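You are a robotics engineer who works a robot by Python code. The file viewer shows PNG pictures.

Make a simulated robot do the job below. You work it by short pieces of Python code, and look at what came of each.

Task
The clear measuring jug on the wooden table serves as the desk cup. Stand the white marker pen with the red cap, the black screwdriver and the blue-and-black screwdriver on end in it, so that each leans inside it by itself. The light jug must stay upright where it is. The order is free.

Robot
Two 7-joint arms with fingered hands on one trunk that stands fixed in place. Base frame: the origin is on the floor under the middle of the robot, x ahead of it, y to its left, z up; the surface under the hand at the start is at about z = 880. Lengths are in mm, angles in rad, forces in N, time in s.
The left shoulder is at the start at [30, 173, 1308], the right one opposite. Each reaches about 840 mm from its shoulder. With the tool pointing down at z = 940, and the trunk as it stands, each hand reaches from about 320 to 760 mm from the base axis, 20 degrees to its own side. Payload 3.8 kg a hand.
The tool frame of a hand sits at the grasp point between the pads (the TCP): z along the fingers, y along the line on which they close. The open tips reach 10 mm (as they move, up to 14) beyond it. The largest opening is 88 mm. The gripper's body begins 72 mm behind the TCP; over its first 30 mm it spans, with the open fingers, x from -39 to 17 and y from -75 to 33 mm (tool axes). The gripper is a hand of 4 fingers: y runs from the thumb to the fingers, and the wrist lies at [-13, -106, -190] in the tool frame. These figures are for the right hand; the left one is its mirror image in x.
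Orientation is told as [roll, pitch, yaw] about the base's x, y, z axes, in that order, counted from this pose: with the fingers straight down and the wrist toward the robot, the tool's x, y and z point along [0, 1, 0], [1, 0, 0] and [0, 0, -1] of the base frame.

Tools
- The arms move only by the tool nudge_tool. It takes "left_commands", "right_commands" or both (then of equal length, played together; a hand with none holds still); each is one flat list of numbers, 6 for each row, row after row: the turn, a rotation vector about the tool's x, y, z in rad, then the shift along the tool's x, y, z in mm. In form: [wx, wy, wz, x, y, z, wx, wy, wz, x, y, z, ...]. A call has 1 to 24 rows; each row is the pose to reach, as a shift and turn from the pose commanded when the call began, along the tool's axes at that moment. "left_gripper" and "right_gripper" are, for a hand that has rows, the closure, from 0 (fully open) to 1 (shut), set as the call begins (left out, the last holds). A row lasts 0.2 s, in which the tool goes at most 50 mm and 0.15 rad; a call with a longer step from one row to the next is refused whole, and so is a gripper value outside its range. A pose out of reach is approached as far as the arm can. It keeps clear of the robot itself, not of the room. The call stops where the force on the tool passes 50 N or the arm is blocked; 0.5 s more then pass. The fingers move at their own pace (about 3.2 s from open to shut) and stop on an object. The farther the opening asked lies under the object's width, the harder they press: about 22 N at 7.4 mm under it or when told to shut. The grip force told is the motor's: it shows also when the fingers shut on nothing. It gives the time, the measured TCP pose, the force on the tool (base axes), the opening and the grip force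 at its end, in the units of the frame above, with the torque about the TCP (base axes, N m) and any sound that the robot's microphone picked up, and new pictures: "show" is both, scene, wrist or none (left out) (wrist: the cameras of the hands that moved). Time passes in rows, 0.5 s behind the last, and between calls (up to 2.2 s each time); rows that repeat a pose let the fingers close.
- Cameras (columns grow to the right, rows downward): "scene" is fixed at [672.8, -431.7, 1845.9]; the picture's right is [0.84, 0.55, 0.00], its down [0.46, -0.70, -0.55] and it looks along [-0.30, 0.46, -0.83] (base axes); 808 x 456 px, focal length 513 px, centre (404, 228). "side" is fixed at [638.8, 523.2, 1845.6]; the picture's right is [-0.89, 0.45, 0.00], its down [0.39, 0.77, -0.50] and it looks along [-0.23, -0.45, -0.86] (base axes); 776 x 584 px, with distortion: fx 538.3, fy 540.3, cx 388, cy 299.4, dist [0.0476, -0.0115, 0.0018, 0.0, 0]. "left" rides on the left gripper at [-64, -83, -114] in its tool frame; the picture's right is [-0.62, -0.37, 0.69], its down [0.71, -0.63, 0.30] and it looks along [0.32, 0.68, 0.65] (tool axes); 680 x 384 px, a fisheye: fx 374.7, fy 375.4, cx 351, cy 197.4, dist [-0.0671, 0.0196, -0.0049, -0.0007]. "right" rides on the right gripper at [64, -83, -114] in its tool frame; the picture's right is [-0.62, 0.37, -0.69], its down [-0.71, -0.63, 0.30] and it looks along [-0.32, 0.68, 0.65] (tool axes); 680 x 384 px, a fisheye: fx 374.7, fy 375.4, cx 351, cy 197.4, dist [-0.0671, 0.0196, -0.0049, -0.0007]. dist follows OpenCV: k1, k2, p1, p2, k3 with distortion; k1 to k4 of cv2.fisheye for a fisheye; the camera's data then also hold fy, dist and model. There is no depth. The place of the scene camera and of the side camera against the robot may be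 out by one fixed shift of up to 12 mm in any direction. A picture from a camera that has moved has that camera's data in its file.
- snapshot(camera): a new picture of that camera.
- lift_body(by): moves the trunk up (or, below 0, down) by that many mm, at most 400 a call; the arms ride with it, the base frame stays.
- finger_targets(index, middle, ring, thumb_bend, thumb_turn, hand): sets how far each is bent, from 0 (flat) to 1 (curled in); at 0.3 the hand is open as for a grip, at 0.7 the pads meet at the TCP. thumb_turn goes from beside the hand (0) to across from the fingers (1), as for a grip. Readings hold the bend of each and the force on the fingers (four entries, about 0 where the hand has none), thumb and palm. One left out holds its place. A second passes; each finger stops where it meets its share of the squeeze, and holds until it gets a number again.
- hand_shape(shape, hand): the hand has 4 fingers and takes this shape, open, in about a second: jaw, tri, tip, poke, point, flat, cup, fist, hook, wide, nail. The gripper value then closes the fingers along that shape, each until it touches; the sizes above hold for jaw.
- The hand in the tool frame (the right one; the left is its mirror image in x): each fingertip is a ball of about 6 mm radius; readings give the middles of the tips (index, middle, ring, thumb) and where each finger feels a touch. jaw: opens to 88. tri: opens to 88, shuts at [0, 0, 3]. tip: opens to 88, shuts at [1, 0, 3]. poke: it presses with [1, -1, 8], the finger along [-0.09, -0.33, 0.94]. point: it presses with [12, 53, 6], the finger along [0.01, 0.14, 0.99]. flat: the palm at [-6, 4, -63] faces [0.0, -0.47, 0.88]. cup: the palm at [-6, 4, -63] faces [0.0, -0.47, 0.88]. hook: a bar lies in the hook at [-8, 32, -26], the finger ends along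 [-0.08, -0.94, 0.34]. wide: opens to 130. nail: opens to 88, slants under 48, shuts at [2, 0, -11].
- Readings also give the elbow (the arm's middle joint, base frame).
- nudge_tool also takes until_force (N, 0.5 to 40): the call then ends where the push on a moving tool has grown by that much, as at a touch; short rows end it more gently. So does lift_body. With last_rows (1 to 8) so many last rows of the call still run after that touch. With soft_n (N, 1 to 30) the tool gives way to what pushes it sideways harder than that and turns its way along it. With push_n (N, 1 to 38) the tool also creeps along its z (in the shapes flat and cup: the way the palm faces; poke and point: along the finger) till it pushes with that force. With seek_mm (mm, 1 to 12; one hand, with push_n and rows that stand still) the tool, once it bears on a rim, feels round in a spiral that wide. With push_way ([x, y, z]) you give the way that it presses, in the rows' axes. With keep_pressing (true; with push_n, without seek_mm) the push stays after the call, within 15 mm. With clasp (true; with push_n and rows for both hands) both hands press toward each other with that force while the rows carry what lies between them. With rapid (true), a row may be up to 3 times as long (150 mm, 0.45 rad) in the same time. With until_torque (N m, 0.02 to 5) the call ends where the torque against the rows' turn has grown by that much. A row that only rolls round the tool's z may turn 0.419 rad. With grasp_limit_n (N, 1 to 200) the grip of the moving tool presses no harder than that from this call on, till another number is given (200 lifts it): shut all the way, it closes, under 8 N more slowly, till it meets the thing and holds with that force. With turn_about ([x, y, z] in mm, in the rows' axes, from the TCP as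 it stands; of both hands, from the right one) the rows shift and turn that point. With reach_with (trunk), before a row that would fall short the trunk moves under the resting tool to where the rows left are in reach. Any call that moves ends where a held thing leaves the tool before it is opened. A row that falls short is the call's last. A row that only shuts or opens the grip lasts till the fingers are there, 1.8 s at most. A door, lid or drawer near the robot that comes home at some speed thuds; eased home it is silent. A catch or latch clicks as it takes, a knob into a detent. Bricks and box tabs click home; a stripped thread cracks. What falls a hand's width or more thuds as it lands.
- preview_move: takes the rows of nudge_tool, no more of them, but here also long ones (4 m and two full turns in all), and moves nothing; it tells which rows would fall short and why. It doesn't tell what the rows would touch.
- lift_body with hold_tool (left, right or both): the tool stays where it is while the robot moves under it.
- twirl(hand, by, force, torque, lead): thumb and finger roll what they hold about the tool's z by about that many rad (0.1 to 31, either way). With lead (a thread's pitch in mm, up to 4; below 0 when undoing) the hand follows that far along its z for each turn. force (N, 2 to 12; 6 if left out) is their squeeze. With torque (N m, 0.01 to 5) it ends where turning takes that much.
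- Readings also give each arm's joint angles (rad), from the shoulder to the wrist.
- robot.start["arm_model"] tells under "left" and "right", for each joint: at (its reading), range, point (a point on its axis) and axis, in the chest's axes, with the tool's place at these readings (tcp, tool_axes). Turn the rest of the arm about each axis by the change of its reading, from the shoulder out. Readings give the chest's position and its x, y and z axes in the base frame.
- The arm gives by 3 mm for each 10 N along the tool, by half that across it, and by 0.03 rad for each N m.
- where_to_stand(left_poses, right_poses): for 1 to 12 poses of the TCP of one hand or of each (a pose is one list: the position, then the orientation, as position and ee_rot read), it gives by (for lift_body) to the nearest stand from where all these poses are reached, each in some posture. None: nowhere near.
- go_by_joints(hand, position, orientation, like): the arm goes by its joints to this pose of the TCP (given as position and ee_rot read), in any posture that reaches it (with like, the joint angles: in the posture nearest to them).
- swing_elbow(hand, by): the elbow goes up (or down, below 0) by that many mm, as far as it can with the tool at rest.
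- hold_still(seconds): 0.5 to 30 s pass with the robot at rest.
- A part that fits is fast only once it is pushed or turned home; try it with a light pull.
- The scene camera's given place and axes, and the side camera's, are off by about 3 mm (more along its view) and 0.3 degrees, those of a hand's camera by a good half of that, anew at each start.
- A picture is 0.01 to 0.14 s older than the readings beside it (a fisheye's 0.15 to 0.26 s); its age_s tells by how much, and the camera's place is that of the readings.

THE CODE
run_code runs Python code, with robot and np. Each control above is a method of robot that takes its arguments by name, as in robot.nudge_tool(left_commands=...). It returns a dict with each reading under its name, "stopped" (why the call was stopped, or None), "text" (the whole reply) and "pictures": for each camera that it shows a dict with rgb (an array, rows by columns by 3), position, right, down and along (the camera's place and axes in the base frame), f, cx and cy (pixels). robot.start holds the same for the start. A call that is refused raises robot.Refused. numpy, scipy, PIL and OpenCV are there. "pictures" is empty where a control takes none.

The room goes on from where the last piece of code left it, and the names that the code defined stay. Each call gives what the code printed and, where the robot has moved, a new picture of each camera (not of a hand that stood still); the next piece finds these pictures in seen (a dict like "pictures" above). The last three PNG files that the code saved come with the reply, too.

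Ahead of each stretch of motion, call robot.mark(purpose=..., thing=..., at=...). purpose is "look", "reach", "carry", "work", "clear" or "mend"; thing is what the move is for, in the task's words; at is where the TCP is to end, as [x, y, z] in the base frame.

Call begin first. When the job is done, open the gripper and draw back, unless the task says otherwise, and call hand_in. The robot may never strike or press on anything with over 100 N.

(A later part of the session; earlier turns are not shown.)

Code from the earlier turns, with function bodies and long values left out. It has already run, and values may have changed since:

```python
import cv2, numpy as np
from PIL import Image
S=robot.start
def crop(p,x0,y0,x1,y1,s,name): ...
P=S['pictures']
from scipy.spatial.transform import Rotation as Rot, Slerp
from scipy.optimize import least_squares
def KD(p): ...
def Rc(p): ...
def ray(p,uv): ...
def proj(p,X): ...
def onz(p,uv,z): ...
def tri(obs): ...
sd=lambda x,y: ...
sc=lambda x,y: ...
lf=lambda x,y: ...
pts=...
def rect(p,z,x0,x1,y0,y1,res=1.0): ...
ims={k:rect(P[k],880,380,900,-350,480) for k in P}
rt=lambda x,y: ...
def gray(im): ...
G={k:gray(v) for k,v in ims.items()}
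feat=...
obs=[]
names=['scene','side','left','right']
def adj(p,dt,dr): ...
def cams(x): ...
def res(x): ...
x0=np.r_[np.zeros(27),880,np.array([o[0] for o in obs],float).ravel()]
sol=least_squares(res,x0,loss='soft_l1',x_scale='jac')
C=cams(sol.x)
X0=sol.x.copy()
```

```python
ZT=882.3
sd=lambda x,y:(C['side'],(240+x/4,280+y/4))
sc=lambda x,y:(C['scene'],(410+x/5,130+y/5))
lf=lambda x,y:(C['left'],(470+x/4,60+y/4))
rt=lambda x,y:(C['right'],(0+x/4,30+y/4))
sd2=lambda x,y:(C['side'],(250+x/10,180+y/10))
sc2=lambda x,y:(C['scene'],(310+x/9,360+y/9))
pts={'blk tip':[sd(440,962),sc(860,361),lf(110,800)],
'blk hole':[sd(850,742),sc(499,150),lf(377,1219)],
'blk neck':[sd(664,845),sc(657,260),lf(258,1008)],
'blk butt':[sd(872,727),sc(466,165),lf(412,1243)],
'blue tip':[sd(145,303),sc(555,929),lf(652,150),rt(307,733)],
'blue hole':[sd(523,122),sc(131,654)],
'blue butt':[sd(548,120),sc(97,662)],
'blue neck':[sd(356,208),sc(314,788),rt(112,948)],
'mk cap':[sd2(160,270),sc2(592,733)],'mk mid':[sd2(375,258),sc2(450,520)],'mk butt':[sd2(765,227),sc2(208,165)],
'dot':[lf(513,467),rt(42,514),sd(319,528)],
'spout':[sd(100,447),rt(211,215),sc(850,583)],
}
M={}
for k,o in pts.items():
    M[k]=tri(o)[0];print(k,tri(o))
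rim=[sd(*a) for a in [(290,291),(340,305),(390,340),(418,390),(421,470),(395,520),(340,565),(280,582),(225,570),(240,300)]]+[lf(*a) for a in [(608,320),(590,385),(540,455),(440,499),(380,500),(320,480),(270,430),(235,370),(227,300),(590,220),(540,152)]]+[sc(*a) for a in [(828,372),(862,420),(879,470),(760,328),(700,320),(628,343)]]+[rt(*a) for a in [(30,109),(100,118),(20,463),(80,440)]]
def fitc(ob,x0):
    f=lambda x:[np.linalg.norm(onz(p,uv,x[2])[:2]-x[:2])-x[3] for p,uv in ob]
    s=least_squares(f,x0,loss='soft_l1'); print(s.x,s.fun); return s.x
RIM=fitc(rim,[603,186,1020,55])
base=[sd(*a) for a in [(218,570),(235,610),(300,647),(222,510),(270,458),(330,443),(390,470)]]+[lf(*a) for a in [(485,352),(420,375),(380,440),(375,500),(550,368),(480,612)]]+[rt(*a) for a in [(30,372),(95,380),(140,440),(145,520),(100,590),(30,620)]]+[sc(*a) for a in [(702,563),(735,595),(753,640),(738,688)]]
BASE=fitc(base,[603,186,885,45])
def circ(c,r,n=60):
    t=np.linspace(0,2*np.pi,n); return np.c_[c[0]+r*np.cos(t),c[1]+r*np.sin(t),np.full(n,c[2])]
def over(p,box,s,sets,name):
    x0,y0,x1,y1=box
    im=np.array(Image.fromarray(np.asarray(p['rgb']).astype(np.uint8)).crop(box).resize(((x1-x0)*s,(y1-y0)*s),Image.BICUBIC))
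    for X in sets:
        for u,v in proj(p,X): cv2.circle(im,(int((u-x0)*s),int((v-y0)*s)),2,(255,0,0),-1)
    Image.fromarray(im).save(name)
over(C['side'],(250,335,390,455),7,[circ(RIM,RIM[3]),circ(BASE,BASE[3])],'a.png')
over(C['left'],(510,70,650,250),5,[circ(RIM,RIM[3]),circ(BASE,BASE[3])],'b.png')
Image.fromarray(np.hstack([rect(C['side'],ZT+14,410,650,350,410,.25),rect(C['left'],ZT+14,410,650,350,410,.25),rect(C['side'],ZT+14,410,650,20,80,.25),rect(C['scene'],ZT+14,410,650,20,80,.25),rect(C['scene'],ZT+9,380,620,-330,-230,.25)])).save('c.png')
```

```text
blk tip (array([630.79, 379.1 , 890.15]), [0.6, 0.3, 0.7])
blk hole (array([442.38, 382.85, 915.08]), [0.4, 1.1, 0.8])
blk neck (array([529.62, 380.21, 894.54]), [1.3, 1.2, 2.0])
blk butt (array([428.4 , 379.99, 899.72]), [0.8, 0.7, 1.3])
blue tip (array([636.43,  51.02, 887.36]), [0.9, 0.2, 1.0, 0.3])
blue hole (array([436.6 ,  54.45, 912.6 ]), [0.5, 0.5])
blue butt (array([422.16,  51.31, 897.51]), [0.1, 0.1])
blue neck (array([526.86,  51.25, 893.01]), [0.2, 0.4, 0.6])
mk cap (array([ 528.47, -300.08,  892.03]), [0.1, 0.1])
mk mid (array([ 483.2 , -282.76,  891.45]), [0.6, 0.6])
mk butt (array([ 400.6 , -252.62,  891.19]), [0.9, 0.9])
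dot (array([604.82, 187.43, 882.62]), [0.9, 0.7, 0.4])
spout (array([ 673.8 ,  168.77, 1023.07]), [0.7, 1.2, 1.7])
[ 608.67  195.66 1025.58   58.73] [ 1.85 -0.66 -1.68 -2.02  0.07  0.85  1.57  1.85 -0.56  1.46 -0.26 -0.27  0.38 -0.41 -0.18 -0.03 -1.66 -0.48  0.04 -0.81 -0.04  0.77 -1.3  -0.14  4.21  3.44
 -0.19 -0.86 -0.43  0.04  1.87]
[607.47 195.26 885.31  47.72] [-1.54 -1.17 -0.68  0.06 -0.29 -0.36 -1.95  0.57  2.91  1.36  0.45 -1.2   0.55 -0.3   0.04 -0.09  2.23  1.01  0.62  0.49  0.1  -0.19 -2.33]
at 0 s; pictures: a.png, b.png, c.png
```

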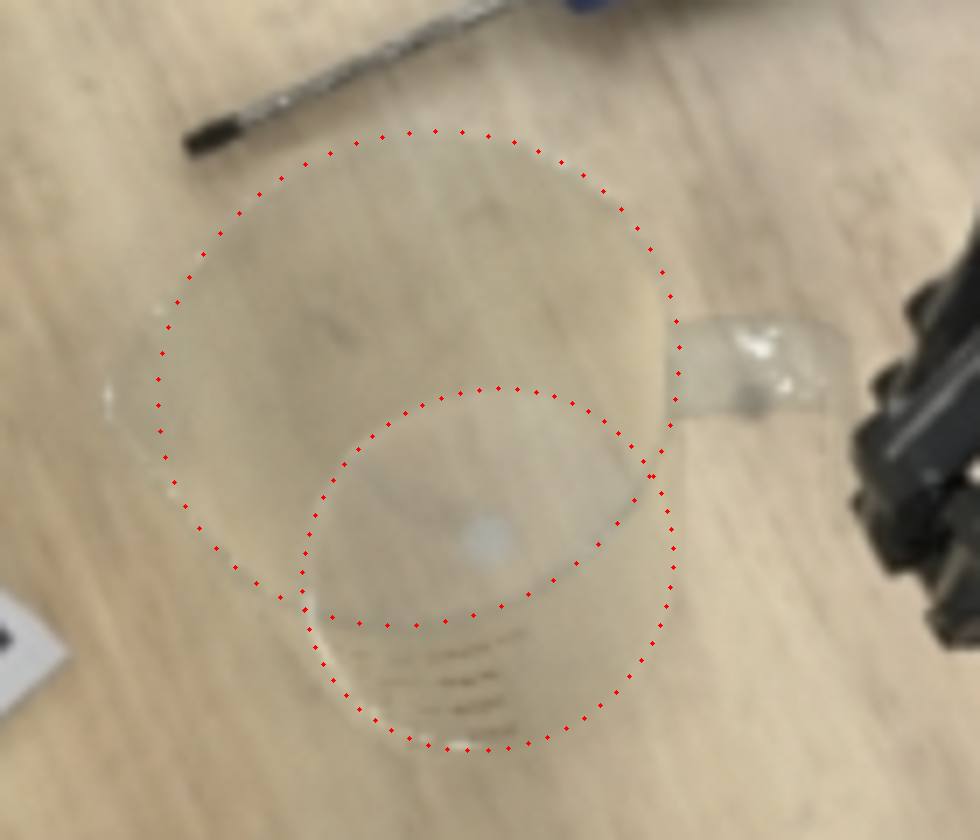

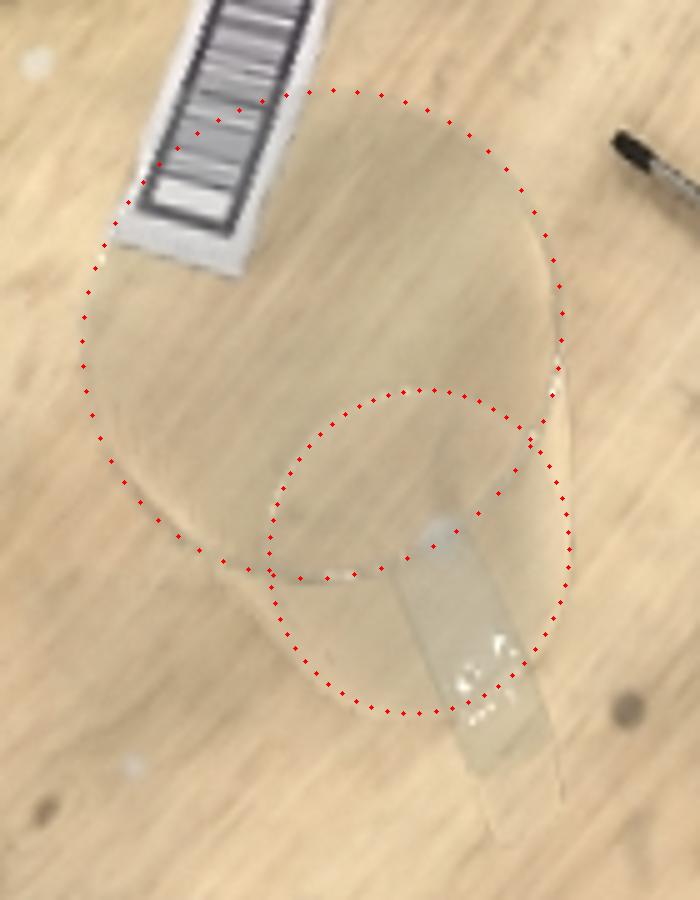

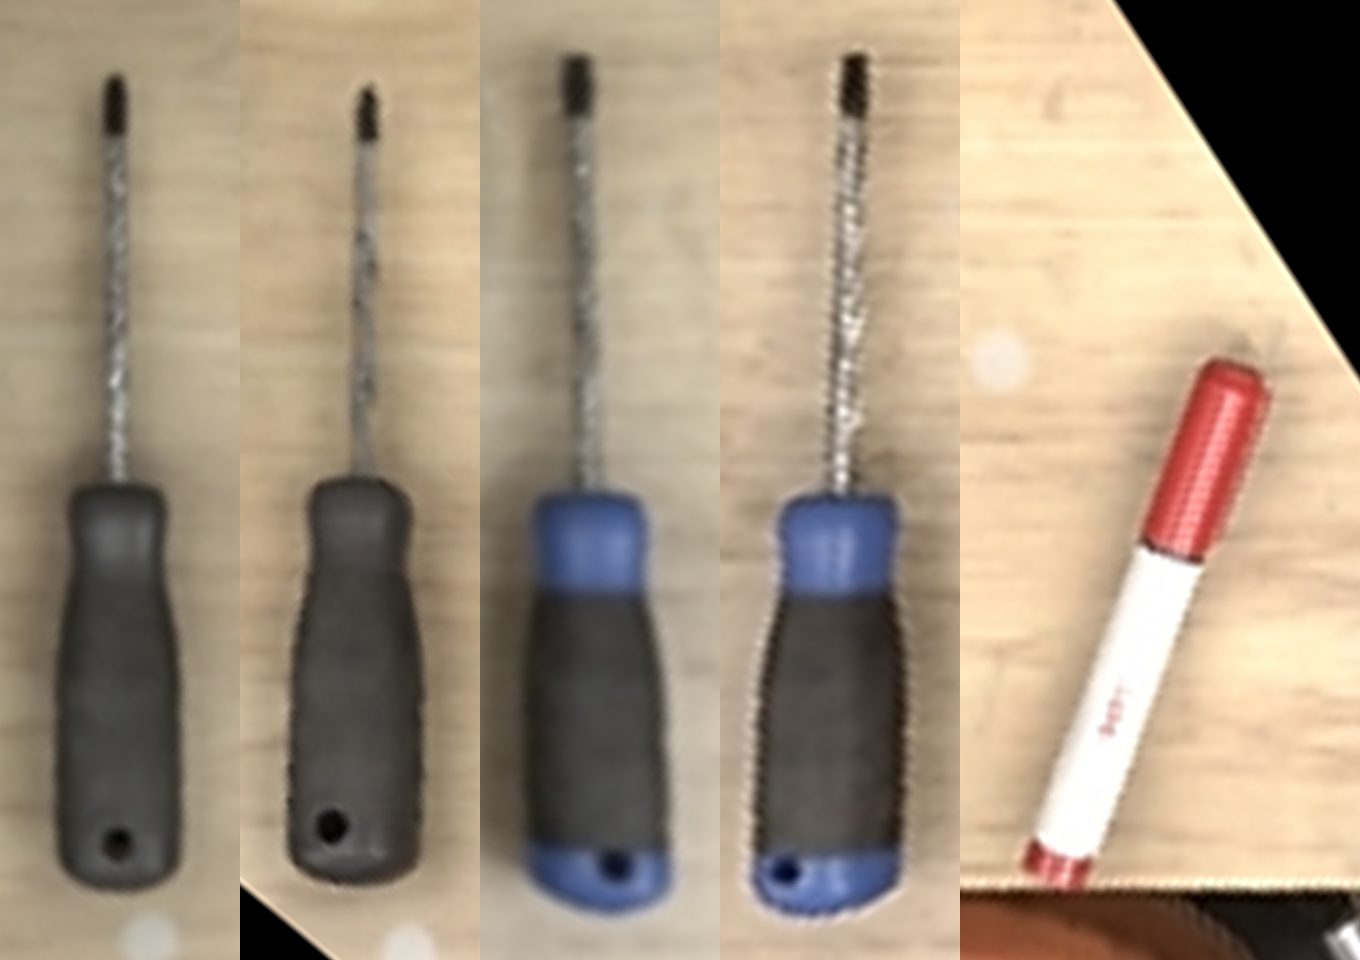

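```python
R0=np.array([[0,1,0],[1,0,0],[0,0,-1.]]).T
def rpy2R(r): return Rot.from_euler('xyz',r).as_matrix()@R0
def R2rpy(R): return Rot.from_matrix(R@R0.T).as_euler('xyz')
AM=S['arm_model']
def fk(h,q,chest=None,full=False):
    m=AM[h]; R=np.eye(3);t=np.zeros(3);pts=[]
    for i in range(7):
        p=np.array(m['point'][i]);a=np.array(m['axis'][i]);a=a/np.linalg.norm(a)
        pts.append(R@p+t)
        Ri=Rot.from_rotvec(a*(q[i]-m['at'][i])).as_matrix()
        t=t+R@(p-Ri@p);R=R@Ri
    c=np.array(S['chest position']) if chest is None else chest
    out=(R@np.array(m['tcp'])+t+c, R@np.array(m['tool_axes']).T)
    return out+(np.array(pts)+c,) if full else out
def ik(h,p,R,q0,chest=None):
    rg=np.array(AM[h]['range']); q0=np.clip(q0,rg[:,0]+.021,rg[:,1]-.021)
    def f(q):
        a,B=fk(h,q,chest); return np.r_[a-p,300*Rot.from_matrix(B@R.T).as_rotvec(),1.0*(q-q0)]
    s=least_squares(f,q0,bounds=(rg[:,0]+.02,rg[:,1]-.02)); return s.x,np.linalg.norm(s.fun[:6])
pr,Rr=np.array(S['right_position']),rpy2R(S['right_ee_rot'])
pl,Rl=np.array(S['left_position']),rpy2R(S['left_ee_rot'])
def seg(a,b,n=8): return np.linspace(a,b,n)
def hand_sph(h,w):
    # rough spheres (x,y,z,r) of the right hand at opening w
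    y=w/2+6; zt=3+4*np.sin(np.pi*min(w,88)/88); out=[]
    for xt,xk,dz in[(5,10,0),(-9,-9,0),(-23,-29,-3)]:
        tip=np.array([xt,y,zt+dz]);kn=np.array([xk,20,-64.]);d=tip-kn;n=np.array([0,d[2],-d[1]]);n/=np.linalg.norm(n)
        mid=kn+.5*d+9*n
        out+=[[*a,9] for a in seg(kn,mid,6)]+[[*a,r] for a,r in zip(seg(mid,tip,8),np.linspace(8.5,6.3,8))]
    tip=np.array([0,-y,zt]);kn=np.array([0,-28,-90.]);mid=(tip+kn)/2+[0,-8,0]
    out+=[[*a,14] for a in seg(kn,mid,6)]+[[*a,r] for a,r in zip(seg(mid,tip,8),np.linspace(9.5,6.3,8))]
    for x in(-26,-10,4):
        out+=[[*a,14] for a in seg([x,15,-72],[x,-45,-108],7)]
    out+=[[*a,40] for a in seg([-13,-64,-134],[-13,-106,-190],4)]+[[64,-83,-114,22]]
    o=np.array(out,float)
    if h=='left': o[:,0]*=-1
    return o
def overs(p,box,s,X,r,name=None):
    x0,y0,x1,y1=box
    im=np.array(Image.fromarray(np.asarray(p['rgb']).astype(np.uint8)).crop(box).resize(((x1-x0)*s,(y1-y0)*s),Image.BICUBIC))
    im=(255*(im/255.)**0.7).astype(np.uint8)
    for (u,v),x,rr in zip(proj(p,X),X,r): cv2.circle(im,(int((u-x0)*s),int((v-y0)*s)),int(s*rr*p['f']/((x-p['position'])@p['along'])),(0,255,0),1)
    if name: Image.fromarray(im).save(name)
    return im
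H=hand_sph('right',88);X=H[:,:3]@Rr.T+pr
overs(C['side'],(140,0,300,170),6,X,H[:,3],'a.png');overs(C['scene'],(410,100,580,310),5,X,H[:,3],'b.png')
H=hand_sph('left',88);X=H[:,:3]@Rl.T+pl
overs(C['side'],(360,210,560,440),4,X,H[:,3],'c.png')
```

```text
at 0 s; pictures: a.png, b.png, c.png
```

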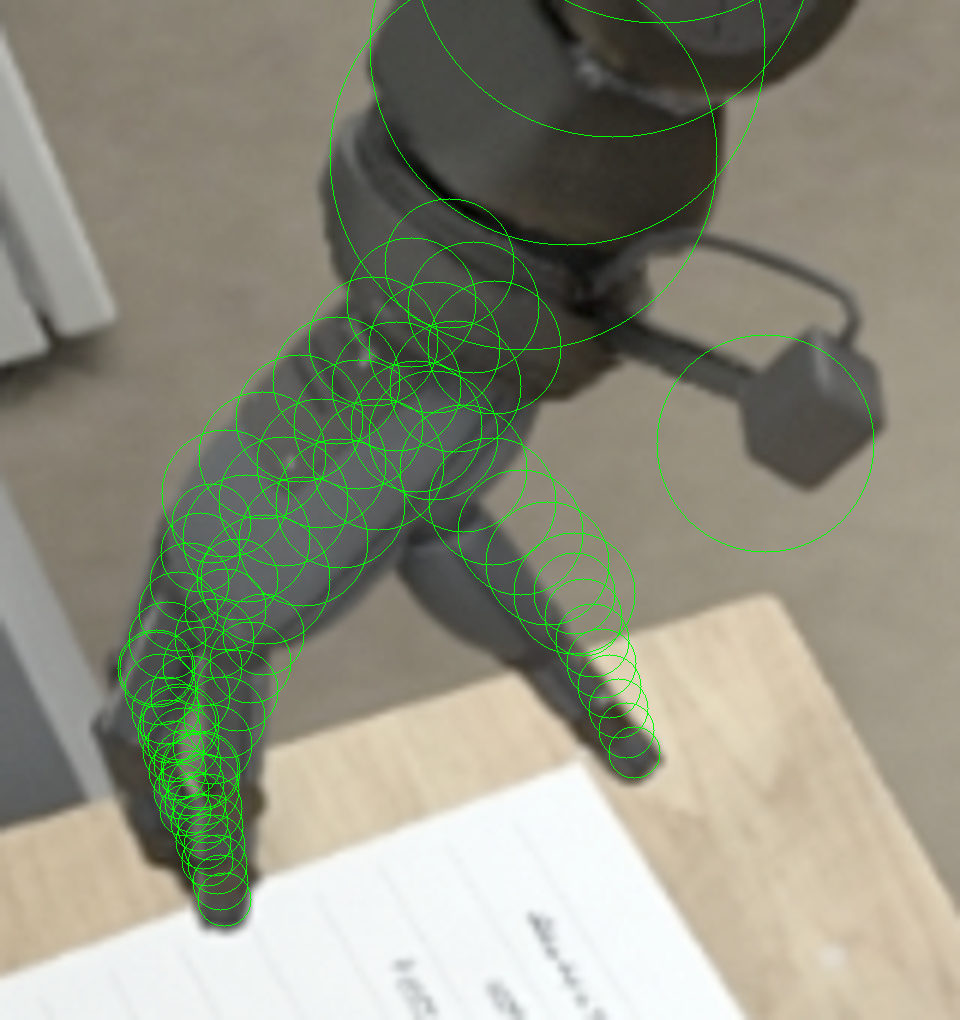

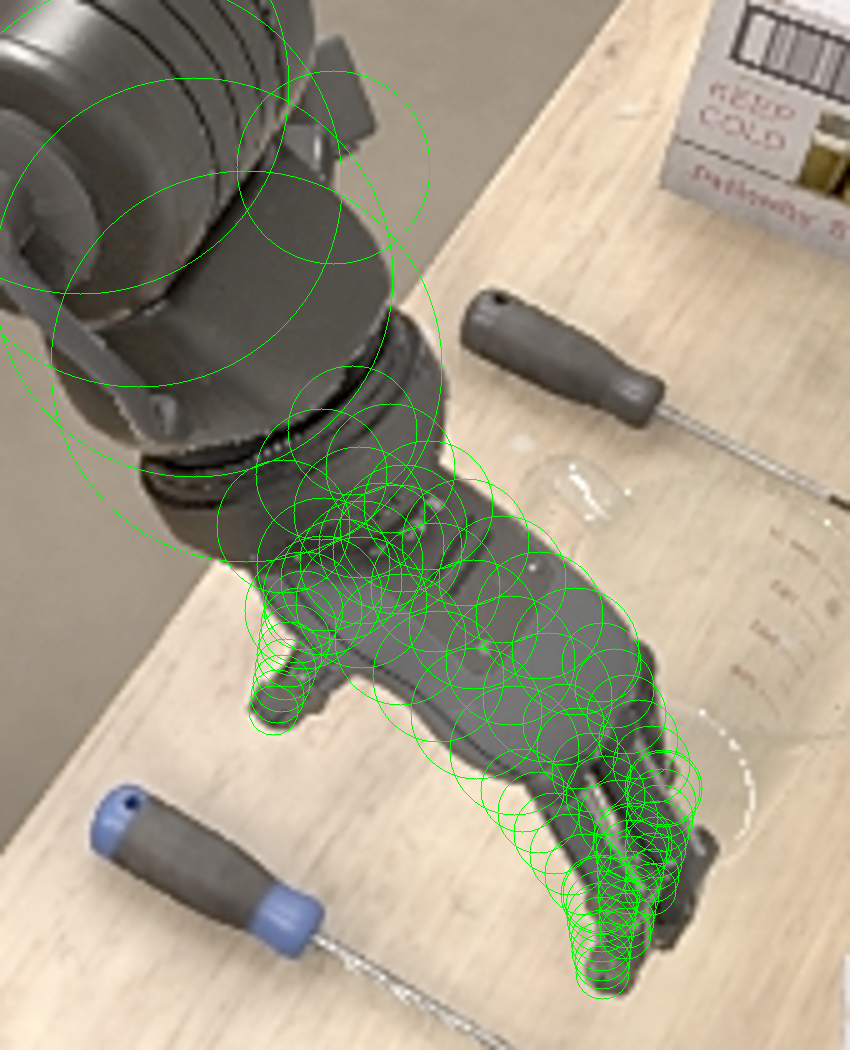

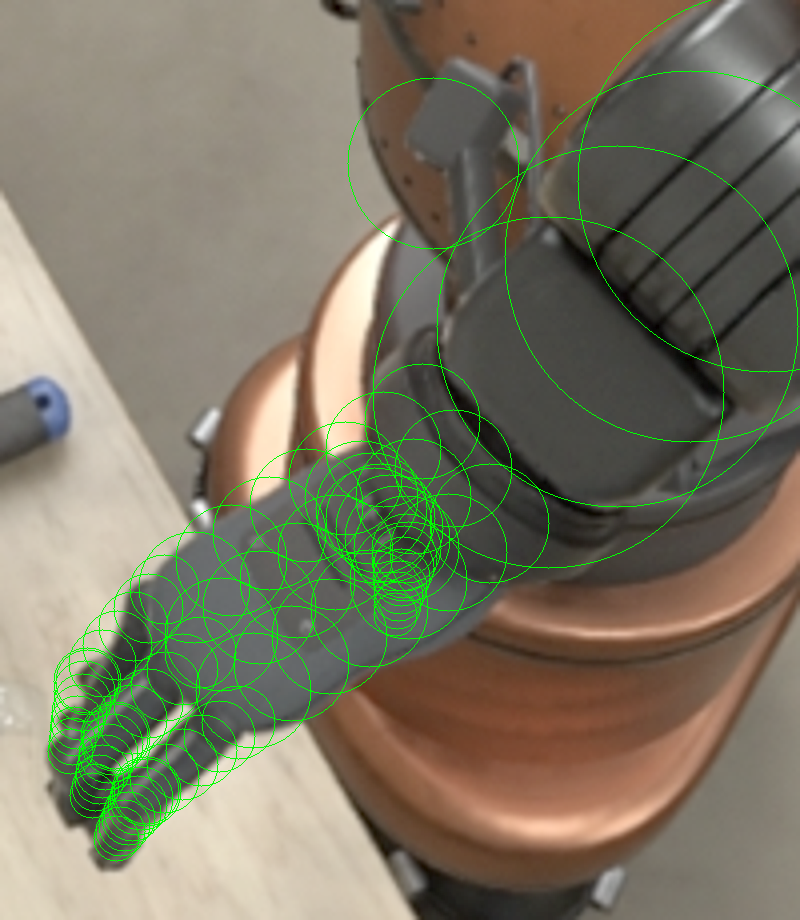

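```python
def hand_sph(h,w):
    y=w/2+6; zt=3+3*np.sin(np.pi*min(w,88)/88); out=[]
    for xt,xk,dz in[(5,8,0),(-9,-9,0),(-23,-28,-3)]:
        tip=np.array([xt,y,zt+dz]);kn=np.array([xk,20,-64.]);d=tip-kn;n=np.array([0,d[2],-d[1]]);n/=np.linalg.norm(n)
        mid=kn+.68*d+12*n
        out+=[[*a,8.5] for a in seg(kn,mid,8)]+[[*a,r] for a,r in zip(seg(mid,tip,6),np.linspace(8.5,6.3,6))]
    tip=np.array([0,-y,zt]);kn=np.array([0,-18,-72.]);mid=(tip+kn)/2+[0,-3,0]
    out+=[[*a,14] for a in seg(kn,mid,6)]+[[*a,r] for a,r in zip(seg(mid,tip,8),np.linspace(9.5,6.3,8))]
    for x in(-26,-10,4):
        out+=[[*a,14] for a in seg([x,15,-72],[x,-45,-108],7)]
    out+=[[*a,42] for a in seg([-13,-64,-134],[-13,-106,-190],4)]+[[68,-88,-120,22]]
    o=np.array(out,float)
    if h=='left': o[:,0]*=-1
    return o
U=lambda v:np.array(v,float)/np.linalg.norm(v)
rad=np.radians; UP=np.array([0,0,1.])
JC=np.array([607.8,195.5]); ZF=ZT+3; ZR=1025.5; RB=45.5; RR=56.
def jug_clear(X,r):
    rho=np.linalg.norm(X[:,:2]-JC,axis=1); a=np.array([RB+1,ZF]);b=np.array([RR+1,ZR]);Q=np.c_[rho,X[:,2]]
    t=np.clip((Q-a)@(b-a)/((b-a)@(b-a)),0,1); return (np.linalg.norm(Q-a-t[:,None]*(b-a),axis=1)-r-1).min()
def pair(A,B): return (np.linalg.norm(A[:,None,:3]-B[None,:,:3],axis=2)-A[:,None,3]-B[None,:,3]).min()
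IT={'marker':dict(butt=np.array([400.6,-252.6,ZT+8.7]),tip=np.array([528.5,-300.1,ZT+9.4]),prof=[(7,8.6),(88,8.6),(90,9.4),(129,9.4)],w=17),
'black':dict(butt=np.array([428.2,380.3,ZT+16.8]),tip=np.array([630.8,379.1,ZT+7]),prof=[(13,15.5),(55,15.5),(82,11.5),(92,12),(93,3),(201,3)],w=31),
'blue':dict(butt=np.array([422.2,51.3,ZT+17]),tip=np.array([636.4,51.0,ZT+5]),prof=[(15,16.3),(57,16.3),(82,14),(94,14),(95,3.3),(212,3.3)],w=33)}
for it in IT.values(): it['L']=np.linalg.norm(it['tip']-it['butt']); it['d']=U(it['tip']-it['butt'])
def item_sph(n,butt,d):
    pr_=np.array(IT[n]['prof']); s=np.arange(pr_[0,0],pr_[-1,0]+.1,2.); return np.c_[butt+s[:,None]*d,np.interp(s,pr_[:,0],pr_[:,1])]
def grasp(n,h,s,al,dz):
    it=IT[n]; a=U([*it['d'][:2],0]); z=-np.cos(al)*UP+np.sin(al)*a; e=np.cos(al)*a+np.sin(al)*UP
    x=-e if h=='right' else e; R=np.c_[x,np.cross(z,x),z]; p=it['butt']+s*it['d']-5*z+dz*UP
    return dict(n=n,h=h,p=p,R=R,b=R.T@(it['butt']-p),d=R.T@it['d'])
def release(g,psi,beta,foot,rho):
    l=np.array([np.cos(psi),np.sin(psi),0]); d=-(np.cos(beta)*UP+np.sin(beta)*l); n=np.cos(beta)*l-np.sin(beta)*UP
    n=Rot.from_rotvec(-d*rho).apply(n)
    dt=g['d']; nt=U(np.array([0,0,1.])-dt*dt[2])
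    R=np.c_[d,n,np.cross(d,n)]@np.c_[dt,nt,np.cross(dt,nt)].T
    butt=np.array(foot)-IT[g['n']]['L']*d
    return butt-R@g['b'],R,item_sph(g['n'],butt,d)
def hw(h,p,R,w):
    H=hand_sph(h,w); return np.c_[H[:,:3]@R.T+p,H[:,3]]
qr0=np.array(S['right_joint angles']);ql0=np.array(S['left_joint angles'])
gm=grasp('marker','right',15,rad(30),1); gk=grasp('black','left',22,rad(15),-2); gb=grasp('blue','right',25,rad(18),-3)
for g in(gm,gk,gb):
    q,e=ik(g['h'],g['p'],g['R'],qr0 if g['h']=='right' else ql0); g['q']=q; print(g['n'],g['p'],R2rpy(g['R']),q,round(e,1),fk(g['h'],q,full=True)[2][[3,5]].ravel())
pol=lambda r,a,z:np.array([JC[0]+r*np.cos(a),JC[1]+r*np.sin(a),z])
for psi in(0,20,45,70,100,140,170):
  for rho in(-60,-30,0,30,60):
    p,R,I=release(gm,rad(psi),rad(17),pol(-2,rad(psi),ZF+4),rad(rho)); W=hw('right',p,R,27)
    q,e=ik('right',p,R,qr0)
    if e<25: print('mk',psi,rho,'hand-jug %.1f item-jug %.1f'%(jug_clear(W[:,:3],W[:,3]),jug_clear(I[:,:3],I[:,3])),q,round(e,1))
```

```text
marker [ 412.32 -256.95  896.41] [-0.52  0.    1.22] [ 0.14  1.25 -0.62  2.02 -0.97 -1.12 -0.76] 0.0 [ 338.06 -260.45 1356.47  296.73 -327.02 1067.13]
black [448.88 380.18 900.87] [ 0.26  0.   -1.58] [ 1.08  1.23  0.56  1.27 -0.23  0.81 -2.38] 0.0 [ 193.74  453.44 1289.7   412.5   486.28 1087.44]
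blue [445.62  51.27 899.66] [-0.31 -0.    1.57] [-0.39  1.37 -0.33  1.77 -0.99 -0.63 -0.35] 0.0 [ 332.6   -78.68 1375.47  398.81  -54.59 1084.11]
mk 0 30 hand-jug -6.7 item-jug 10.6 [-0.57  1.67  0.05  0.81  1.54 -0.85 -0.07] 0.0
mk 0 60 hand-jug -8.4 item-jug 10.6 [-0.51  1.5  -0.21  1.13  0.58 -0.25  0.78] 0.0
mk 20 0 hand-jug 7.0 item-jug 10.6 [-0.62  1.97  0.35  0.23  1.44 -1.16 -0.39] 10.8
mk 20 30 hand-jug -6.7 item-jug 10.6 [-0.63  1.56 -0.23  1.03  1.4  -0.42  0.07] 0.0
mk 20 60 hand-jug -8.4 item-jug 10.6 [-0.22  1.54  0.19  0.96  0.27 -0.03  0.38] 0.0
mk 45 0 hand-jug 7.0 item-jug 10.6 [-0.65  1.63 -0.12  0.94  1.43 -0.67 -0.07] 0.0
mk 45 30 hand-jug -6.7 item-jug 10.6 [-0.46  1.51 -0.12  1.04  0.38 -0.14  0.58] 0.0
mk 45 60 hand-jug -8.4 item-jug 10.6 [-0.26  1.84 -0.08  0.23  0.68  0.72 -0.02] 6.2
mk 70 -30 hand-jug 0.7 item-jug 10.6 [-0.71  1.71 -0.12  0.88  1.38 -0.86 -0.01] 0.0
mk 70 0 hand-jug 7.0 item-jug 10.6 [-0.66  1.54 -0.32  1.15  0.55 -0.31  0.64] 0.0
mk 70 30 hand-jug -6.7 item-jug 10.6 [-0.23  1.61  0.2   0.77  0.43  0.27 -0.13] 0.0
mk 100 -60 hand-jug -14.4 item-jug 10.6 [-0.8   1.75 -0.22  0.98  1.27 -0.94  0.25] 0.0
mk 100 -30 hand-jug 0.7 item-jug 10.6 [-0.68  1.54 -0.29  1.27  0.45 -0.57  0.68] 0.0
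mk 100 0 hand-jug 7.0 item-jug 10.6 [-0.12  1.55  0.42  1.03 -0.06 -0.02  0.05] 0.0
mk 140 -60 hand-jug -14.4 item-jug 10.6 [-0.48  1.51 -0.13  1.4  -0.04 -0.83  0.75] 0.0
mk 140 -30 hand-jug 0.7 item-jug 10.6 [ 0.14  1.66  0.76  1.1  -0.22  0.05 -0.37] 0.0
mk 170 -60 hand-jug -14.4 item-jug 10.6 [-0.33  1.54 -0.25  1.15 -1.05 -0.82  1.39] 0.0
mk 170 -30 hand-jug 0.7 item-jug 10.6 [-0.18  1.85  0.04  0.23  0.8   1.07 -0.89] 13.8
at 0 s; pictures: none, as the robot has not moved
```

```python
print('box',[onz(C['scene'],uv,ZT) for uv in[(543,137),(605,162)]])
b0=onz(C['scene'],(543,137),ZT);b1=onz(C['scene'],(605,162),ZT)
for hh in(90,110,130): print(hh,proj(C['scene'],[b0+hh*UP,b1+hh*UP]).ravel())
def rest_beta(g,psi,foot,gap):
    from scipy.optimize import brentq
    def f(b):
        I=release(g,psi,b,foot,0)[2]; I=I[I[:,2]>ZF+60]; 
        return jug_clear(I[:,:3],I[:,3])-gap
    bs=rad(np.arange(3,42,1.5))
    for a,b in zip(bs,bs[1:]):
        if f(b)<0: return brentq(f,a,b)
def evalu(pm,pk,pb,fk_,fb_,rk=0,rb=0,fm=-2):
    footm=pol(fm,pm,ZF+3); Im=release(gm,pm,rest_beta(gm,pm,footm,0),footm,0)[2]
    ft=lambda psi,f:pol(f[0],psi,ZF)+f[1]*np.array([-np.sin(psi),np.cos(psi),0])
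    Fk=ft(pk,fk_);bk=rest_beta(gk,pk,Fk,3);p1,R1,Ik=release(gk,pk,bk,Fk,rk);W1=hw('left',p1,R1,43)
    Fb=ft(pb,fb_);bb=rest_beta(gb,pb,Fb,3);p2,R2,Ib=release(gb,pb,bb,Fb,rb);W2=hw('right',p2,R2,45)
    return dict(beta=np.degrees([bk,bb]),cl=np.array([pair(Im,Ik),pair(Im,Ib),pair(Ik,Ib)]),hand=np.array([jug_clear(W1[:,:3],W1[:,3]),jug_clear(W2[:,:3],W2[:,3]),pair(W2,Ik),pair(W1,Im),pair(W2,Im)]),ik=np.array([ik('left',p1,R1,ql0)[1],ik('right',p2,R2,qr0)[1]]))
for a in [(30,-50,110,(-20,-2),(-20,2)),(30,-50,110,(-14,-2),(-30,6)),(30,-50,110,(-14,-2),(-30,10)),(30,-60,110,(-14,-4),(-30,12)),(30,-60,110,(-14,-6),(-25,14)),(30,-55,110,(-14,-5),(-38,8)),(30,-50,110,(-8,-8),(-30,12)),(35,-50,115,(-10,-8),(-30,14))]:
    print(a,evalu(rad(a[0]),rad(a[1]),rad(a[2]),a[3],a[4]))
```

```text
box [array([469.07, 525.8 , 882.3 ]), array([630.48, 531.11, 882.3 ])]
90 [551.39 110.44 617.67 135.97]
110 [553.39 104.08 620.71 129.73]
130 [555.45  97.55 623.84 123.31]
(30, -50, 110, (-20, -2), (-20, 2)) {'beta': array([21.76, 21.47]), 'cl': array([ 1.19,  0.99, -5.97]), 'hand': array([11.43, 16.07, 11.67, 24.28, 33.25]), 'ik': array([0.01, 0.01])}
(30, -50, 110, (-14, -2), (-30, 6)) {'beta': array([19.71, 24.6 ]), 'cl': array([-2.62,  9.16, -0.46]), 'hand': array([12.13, 15.77, 10.8 , 25.6 , 31.84]), 'ik': array([0.01, 0.01])}
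(30, -50, 110, (-14, -2), (-30, 10)) {'beta': array([19.71, 24.34]), 'cl': array([-2.62, 11.93,  3.53]), 'hand': array([12.13, 17.98, 11.01, 25.6 , 33.52]), 'ik': array([0.01, 0.01])}
(30, -60, 110, (-14, -4), (-30, 12)) {'beta': array([19.66, 24.15]), 'cl': array([-1.78, 13.34,  2.65]), 'hand': array([13.19, 18.84, 10.65, 28.98, 34.45]), 'ik': array([0.01, 0.01])}
(30, -60, 110, (-14, -6), (-25, 14)) {'beta': array([19.57, 22.27]), 'cl': array([-0.49, 11.77,  2.41]), 'hand': array([14.3 , 21.24,  9.5 , 29.55, 36.71]), 'ik': array([0.01, 0.01])}
(30, -55, 110, (-14, -5), (-38, 8)) {'beta': array([19.62, 26.98]), 'cl': array([-1.  , 14.39, -1.36]), 'hand': array([13.74, 14.64, 11.43, 27.96, 30.17]), 'ik': array([0.01, 0.01])}
(30, -50, 110, (-8, -8), (-30, 12)) {'beta': array([17.33, 24.15]), 'cl': array([-2.41, 13.34,  0.43]), 'hand': array([16.16, 18.84,  8.35, 28.76, 34.45]), 'ik': array([0.01, 0.01])}
(35, -50, 115, (-10, -8), (-30, 14)) {'beta': array([18.04, 23.91]), 'cl': array([-1.47, 14.75,  1.56]), 'hand': array([15.93, 19.63,  8.56, 29.66, 35.43]), 'ik': array([0.01, 0.01])}
at 0 s; pictures: none, as the robot has not moved
```

```python
from scipy.interpolate import PchipInterpolator
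last=dict(S)
def upd(r):
    last.update({k:v for k,v in r.items() if k!='pictures'}); return r
def cur(h): return np.array(last[h+'_position'],float),rpy2R(last[h+'_ee_rot'])
def path(wps,vmax=38,wmax=.125,n=None):
    ps=np.array([w[0] for w in wps]);Rs=Rot.from_matrix([w[1] for w in wps])
    c=np.r_[0,np.cumsum(np.maximum(np.maximum(np.linalg.norm(np.diff(ps,axis=0),axis=1)/vmax,(Rs[:-1].inv()*Rs[1:]).magnitude()/wmax),1e-3))]
    t=np.linspace(0,c[-1],400);fp=PchipInterpolator(c,ps);fr=Slerp(c,Rs)
    Rt=fr(t);cc=np.r_[0,np.cumsum(np.maximum(np.linalg.norm(np.diff(fp(t),axis=0),axis=1)/vmax,(Rt[:-1].inv()*Rt[1:]).magnitude()/wmax))]
    if n is None: n=max(2,int(np.ceil(cc[-1]+1.4)))
    v=np.ones(n); v[0]*=.5; v[-1]*=.35
    if n>3: v[-2]*=.75
    u=np.clip(np.interp(np.cumsum(v)/v.sum()*cc[-1],cc,t),0,c[-1])
    return [(fp(a),fr(a).as_matrix()) for a in u]
def rows(h,poses,base=None):
    p0,R0_=base or cur(h); o=[]
    for p,R in poses: o+=list(Rot.from_matrix(R0_.T@R).as_rotvec())+list(R0_.T@(p-p0))
    return [float(a) for a in o]
def rep(r,h):
    print('t',r['t'],'stopped',r['stopped'],'chest',r.get('chest position'))
    for k,v in r.items():
        if k.startswith(h+'_') or 'sound' in k or 'heard' in k: print('  ',k,v)
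def go(h,wps,grip=None,vmax=38,wmax=.125,n=None,hold=0,**kw):
    ps=path([cur(h)]+list(wps),vmax,wmax,n); ps+=[ps[-1]]*hold
    assert len(ps)<=24,len(ps)
    a={h+'_commands':rows(h,ps)}
    if grip is not None: a[h+'_gripper']=float(grip)
    r=upd(robot.nudge_tool(**a,**kw)); rep(r,h); return r
def prev(h,wps,**k):
    ps=path([cur(h)]+list(wps),**k); print(len(ps)); r=robot.preview_move(**{h+'_commands':rows(h,ps)}); print(r['text']); return r
pre_m=(gm['p']+45*UP,gm['R'])
prev('right',[pre_m])
pm_,Rm_,_=release(gm,rad(35),rad(17),pol(-2,rad(35),ZF+4),0)
dm=Rm_@gm['d']
print(robot.preview_move(right_commands=rows('right',[pre_m,(gm['p'],gm['R']),(gm['p']+80*UP,gm['R']),(pm_-165*dm,Rm_),(pm_,Rm_)]))['text'])
print(pm_,R2rpy(Rm_),ik('right',pm_-165*dm,Rm_,qr0))
```

```text
13
every row is in reach
right fingertips at the last pose, as now bent (base frame): [[427.0, -210.0, 937.0], [439.0, -214.0, 943.0], [449.0, -218.0, 953.0], [396.0, -305.0, 940.0]]
right hand would fall short: row 4 (row 4: the arm is stretched; short by 3.0 mm and 0.017 rad; another posture of the arm reaches the last pose; with reach_with the robot looks for a place from which the rows are in reach)
right fingertips at the last pose, as now bent (base frame): [[664.0, 175.0, 1012.0], [657.0, 168.0, 1001.0], [647.0, 161.0, 994.0], [604.0, 253.0, 1009.0]]
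[ 631.65  212.2  1009.36] [ 0.76  0.   -0.96] (array([-0.8 ,  1.77, -1.07,  0.23, -0.04,  0.94,  2.2 ]), np.float64(2.9675442212568304))
at 0 s; pictures: scene, side
```

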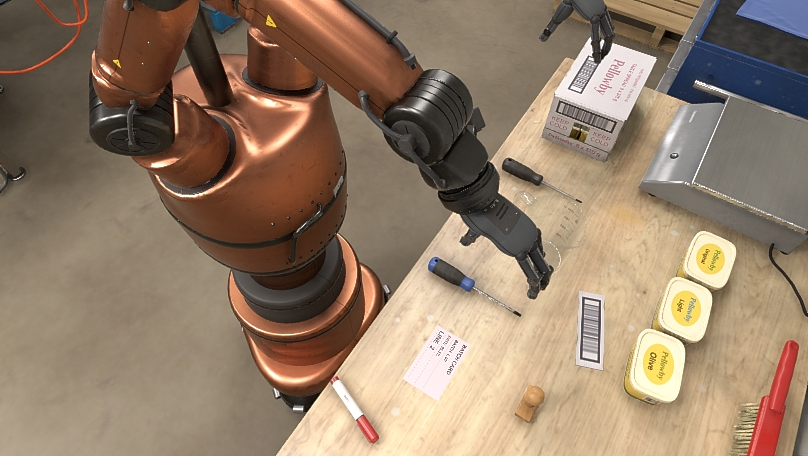

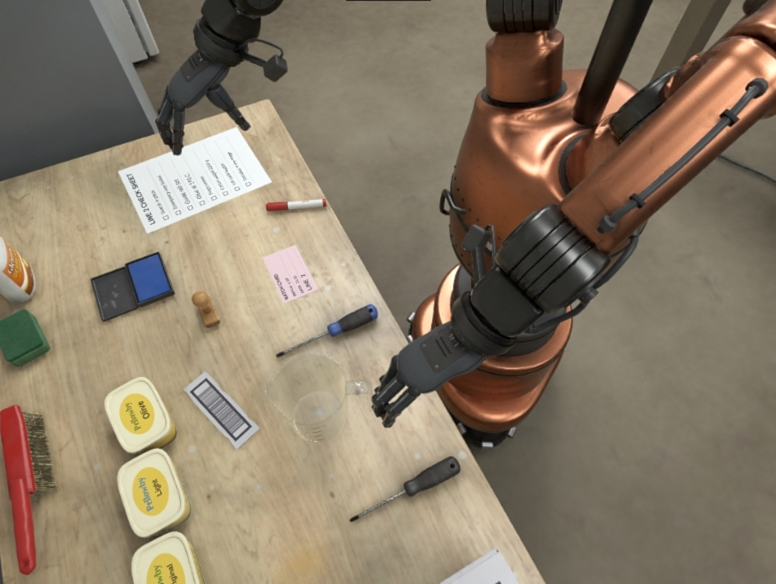

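```python
robot.mark(purpose='reach',thing='white marker pen with the red cap',at=[float(a) for a in gm['p']])
r=go('right',[(gm['p']+35*UP,gm['R'])],grip=0.52)
```

```text
t 3.1 stopped None chest [0.1, 0.9, 1307.4]
   right_position [413.3, -258.2, 930.6]
   right_ee_rot [-0.526, 0.0, 1.22]
   right_contact_force [0.7, 0.5, -0.2]
   right_ft_torque [-0.03, -0.02, -0.01]
   right_gripper_width 41.5
   right_grasp_force 0.0
   right_shape jaw
   right_bend [0.51, 0.51, 0.5, 0.52, 1.0]
   right_finger forces [0.0, 0.0, 0.0, 0.0, 0.0, 0.1]
   right_fingertips [[5.3, 26.9, 4.0], [-8.9, 27.3, 3.2], [-22.0, 27.9, -0.1], [-0.4, -28.1, 2.0]]
   right_joint angles [0.367, 1.018, -0.347, 2.094, -1.058, -0.859, -0.922]
   right_elbow [298.3, -327.9, 1400.6]
at 3 s; pictures: scene, right, side
```

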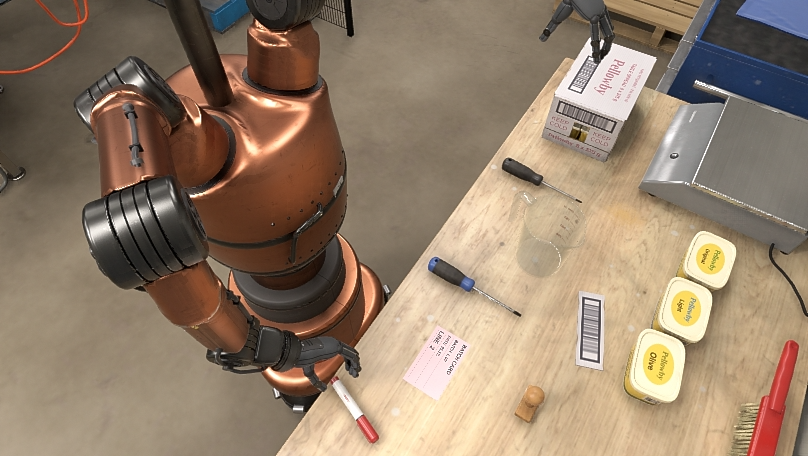

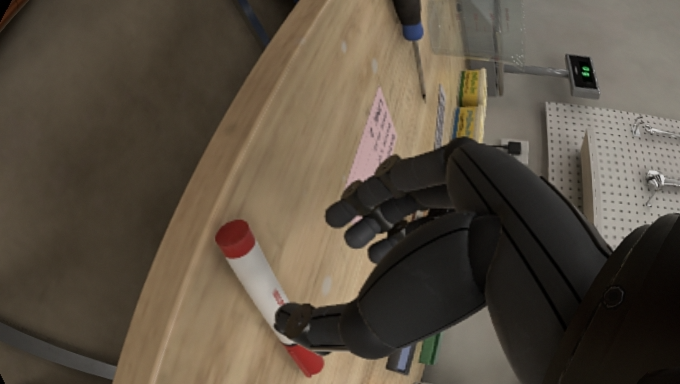

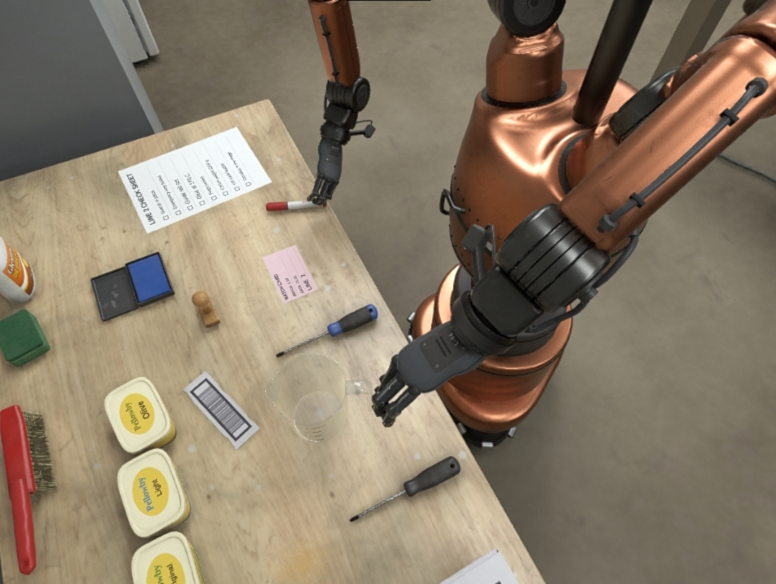

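```python
def fix(k,p):
    if k in('scene','side'):
        q=dict(C[k]);q['rgb']=p['rgb'];return q
    i=names.index(k); T=Rc(p)@Rc(P[k]).T
    return adj(p,T@X0[6*i:6*i+3],T@X0[6*i+3:6*i+6])
def ring(c,d,r,n=24):
    a=U(np.cross(d,[.1,.2,1.]));b=np.cross(d,a);t=np.linspace(0,2*np.pi,n)[:,None];return c+r*(np.cos(t)*a+np.sin(t)*b)
def tips(h):
    p,R=cur(h);return np.array(last[h+'_fingertips'])@R.T+p
it=IT['marker']
sets=[ring(it['butt'],it['d'],8.6),ring(it['butt']+88*it['d'],it['d'],9),ring(it['tip'],it['d'],8),tips('right'),circ(BASE,47)]
V1={k:fix(k,seen[k]) for k in seen}
over(V1['right'],(190,150,430,384),4,sets,'a.png')
over(V1['scene'],(285,325,405,456),7,sets,'b.png')
over(V1['scene'],(495,170,605,290),8,[circ(BASE,47.5),circ([*JC,ZR],57.5)],'c.png')
print(tips('right'))
```

```text
[[ 420.13 -232.05  924.48]
 [ 431.42 -235.76  932.3 ]
 [ 440.71 -238.52  941.73]
 [ 404.91 -285.05  929.07]]
at 3 s; pictures: a.png, b.png, c.png
```

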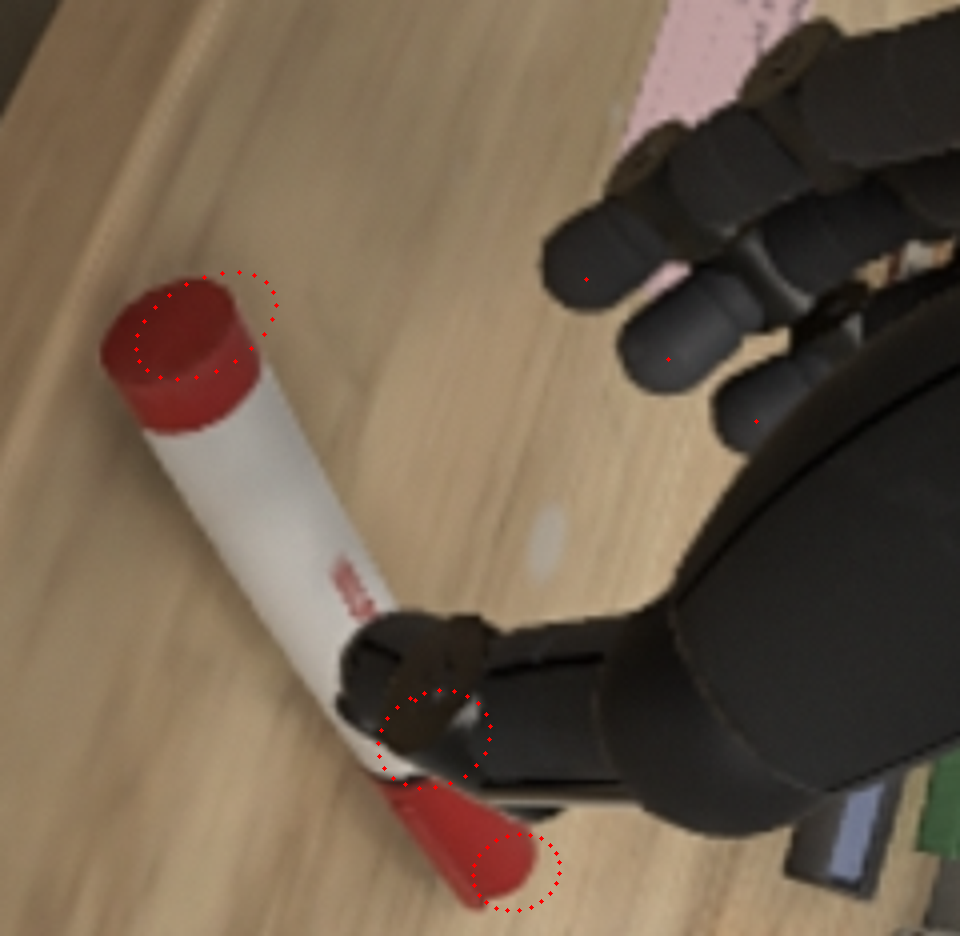

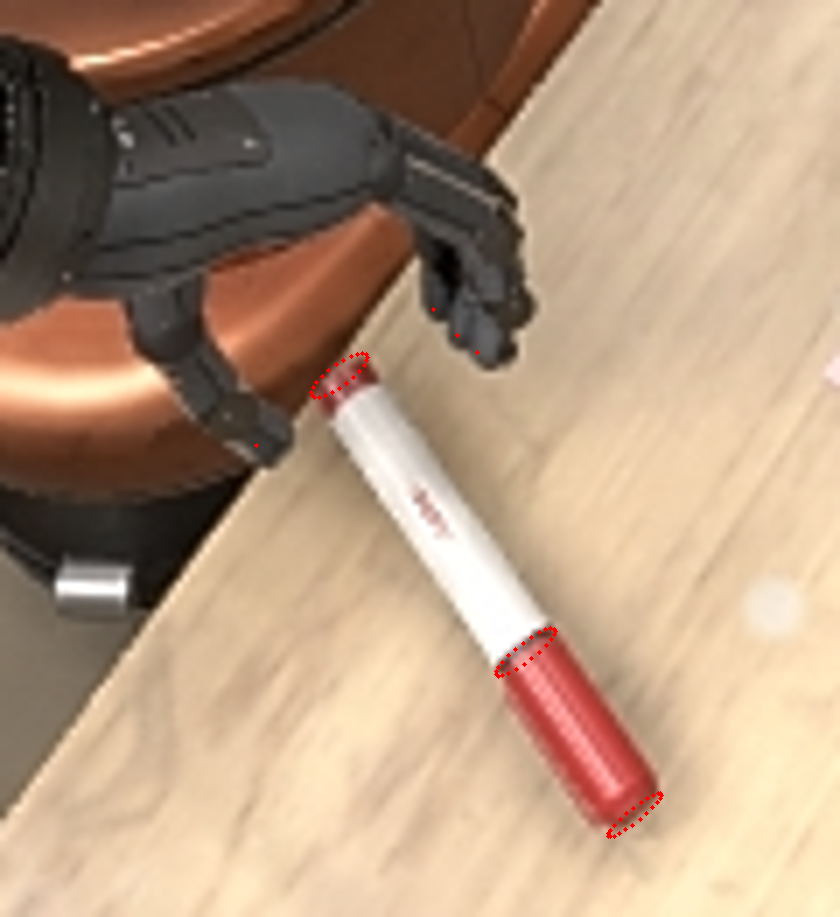

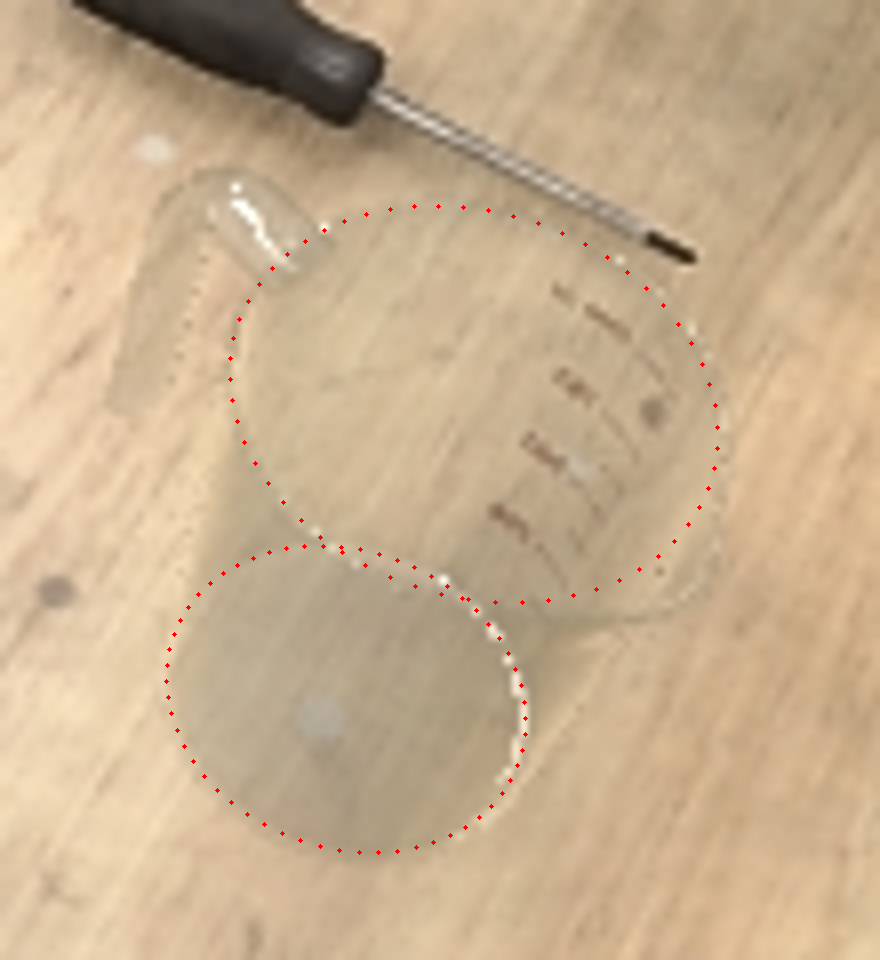

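```python
RAW1=dict(seen); T1=tips('right')
crop(seen['right'],300,0,540,200,5,'a.png')
crop(seen['side'],280,160,360,230,12,'b.png')
w1=lambda x,y:('right',RAW1['right'],(190+x/4,150+y/4))
fx=lambda k,uv:(k,P[k],uv)
FREE=[(M['mk butt'],[w1(168,333),fx('side',sd2(765,227)[1]),fx('scene',sc2(208,165)[1])]),
      (M['mk cap'],[w1(492,868),fx('side',sd2(170,270)[1]),fx('scene',sc2(585,724)[1])]),
      (np.array([528,-245,ZT]),[w1(547,543),fx('scene',sc2(771,465)[1]),fx('side',(277.7,229.0))][:2])]
KNOWN=[(T1[0],w1(590,262),2.5),(T1[1],w1(665,347),2.5),(T1[2],w1(756,410),2.5),(T1[3],('scene',P['scene'],(285+268/7,325+441/7)),.6),(T1[2],('scene',P['scene'],(285+492/7,325+344/7)),.6)]
def camx(x,k,p):
    i=names.index(k)
    if i<2: return adj(P[k],x[6*i:6*i+3]+x[24:27],x[6*i+3:6*i+6])
    T=Rc(p)@Rc(P[k]).T; return adj(p,T@x[6*i:6*i+3],T@x[6*i+3:6*i+6])
N0=28+2*len(obs)
def res2(x):
    r=list(res(x[:N0]))
    for j,(X,o) in enumerate(FREE):
        for k,p,uv in o: r+=list((proj(camx(x,k,p),x[N0+3*j:N0+3*j+3])[0]-uv)/(1.0 if k in('left','right') else .4))
    for X,(k,p,uv),s in KNOWN: r+=list((proj(camx(x,k,p),X)[0]-uv)/s)
    return np.array(r)
sol=least_squares(res2,np.r_[X0[:N0],np.ravel([f[0] for f in FREE])],loss='soft_l1',x_scale='jac')
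print(sol.x[:24].reshape(4,6)*[1,1,1,57.3,57.3,57.3],sol.x[24:28],sol.x[N0:].reshape(-1,3),sol.fun[-26:])
```

```text
[[-0.66 -0.89 -1.22 -0.03  0.26 -0.08]
 [ 0.74  1.45  0.41  0.06  0.29  0.14]
 [-1.76 -0.3  -0.97  0.06  0.11 -0.03]
 [ 0.07 -1.01  0.77  0.02 -0.14 -0.01]] [  0.49   3.21  -8.72 880.44] [[ 398.96 -256.05  888.74]
 [ 525.11 -301.96  889.44]
 [ 526.98 -239.93  879.3 ]] [ 0.08 -0.6   0.38 -0.96  0.37  2.01 -0.01  0.17 -0.09  0.17 -0.06 -0.13 -0.07  0.14  0.06 -0.13 -0.65  0.69  0.08  0.16 -0.23  0.15 -0.14 -0.58 -1.07  0.33]
at 3 s; pictures: a.png, b.png
```

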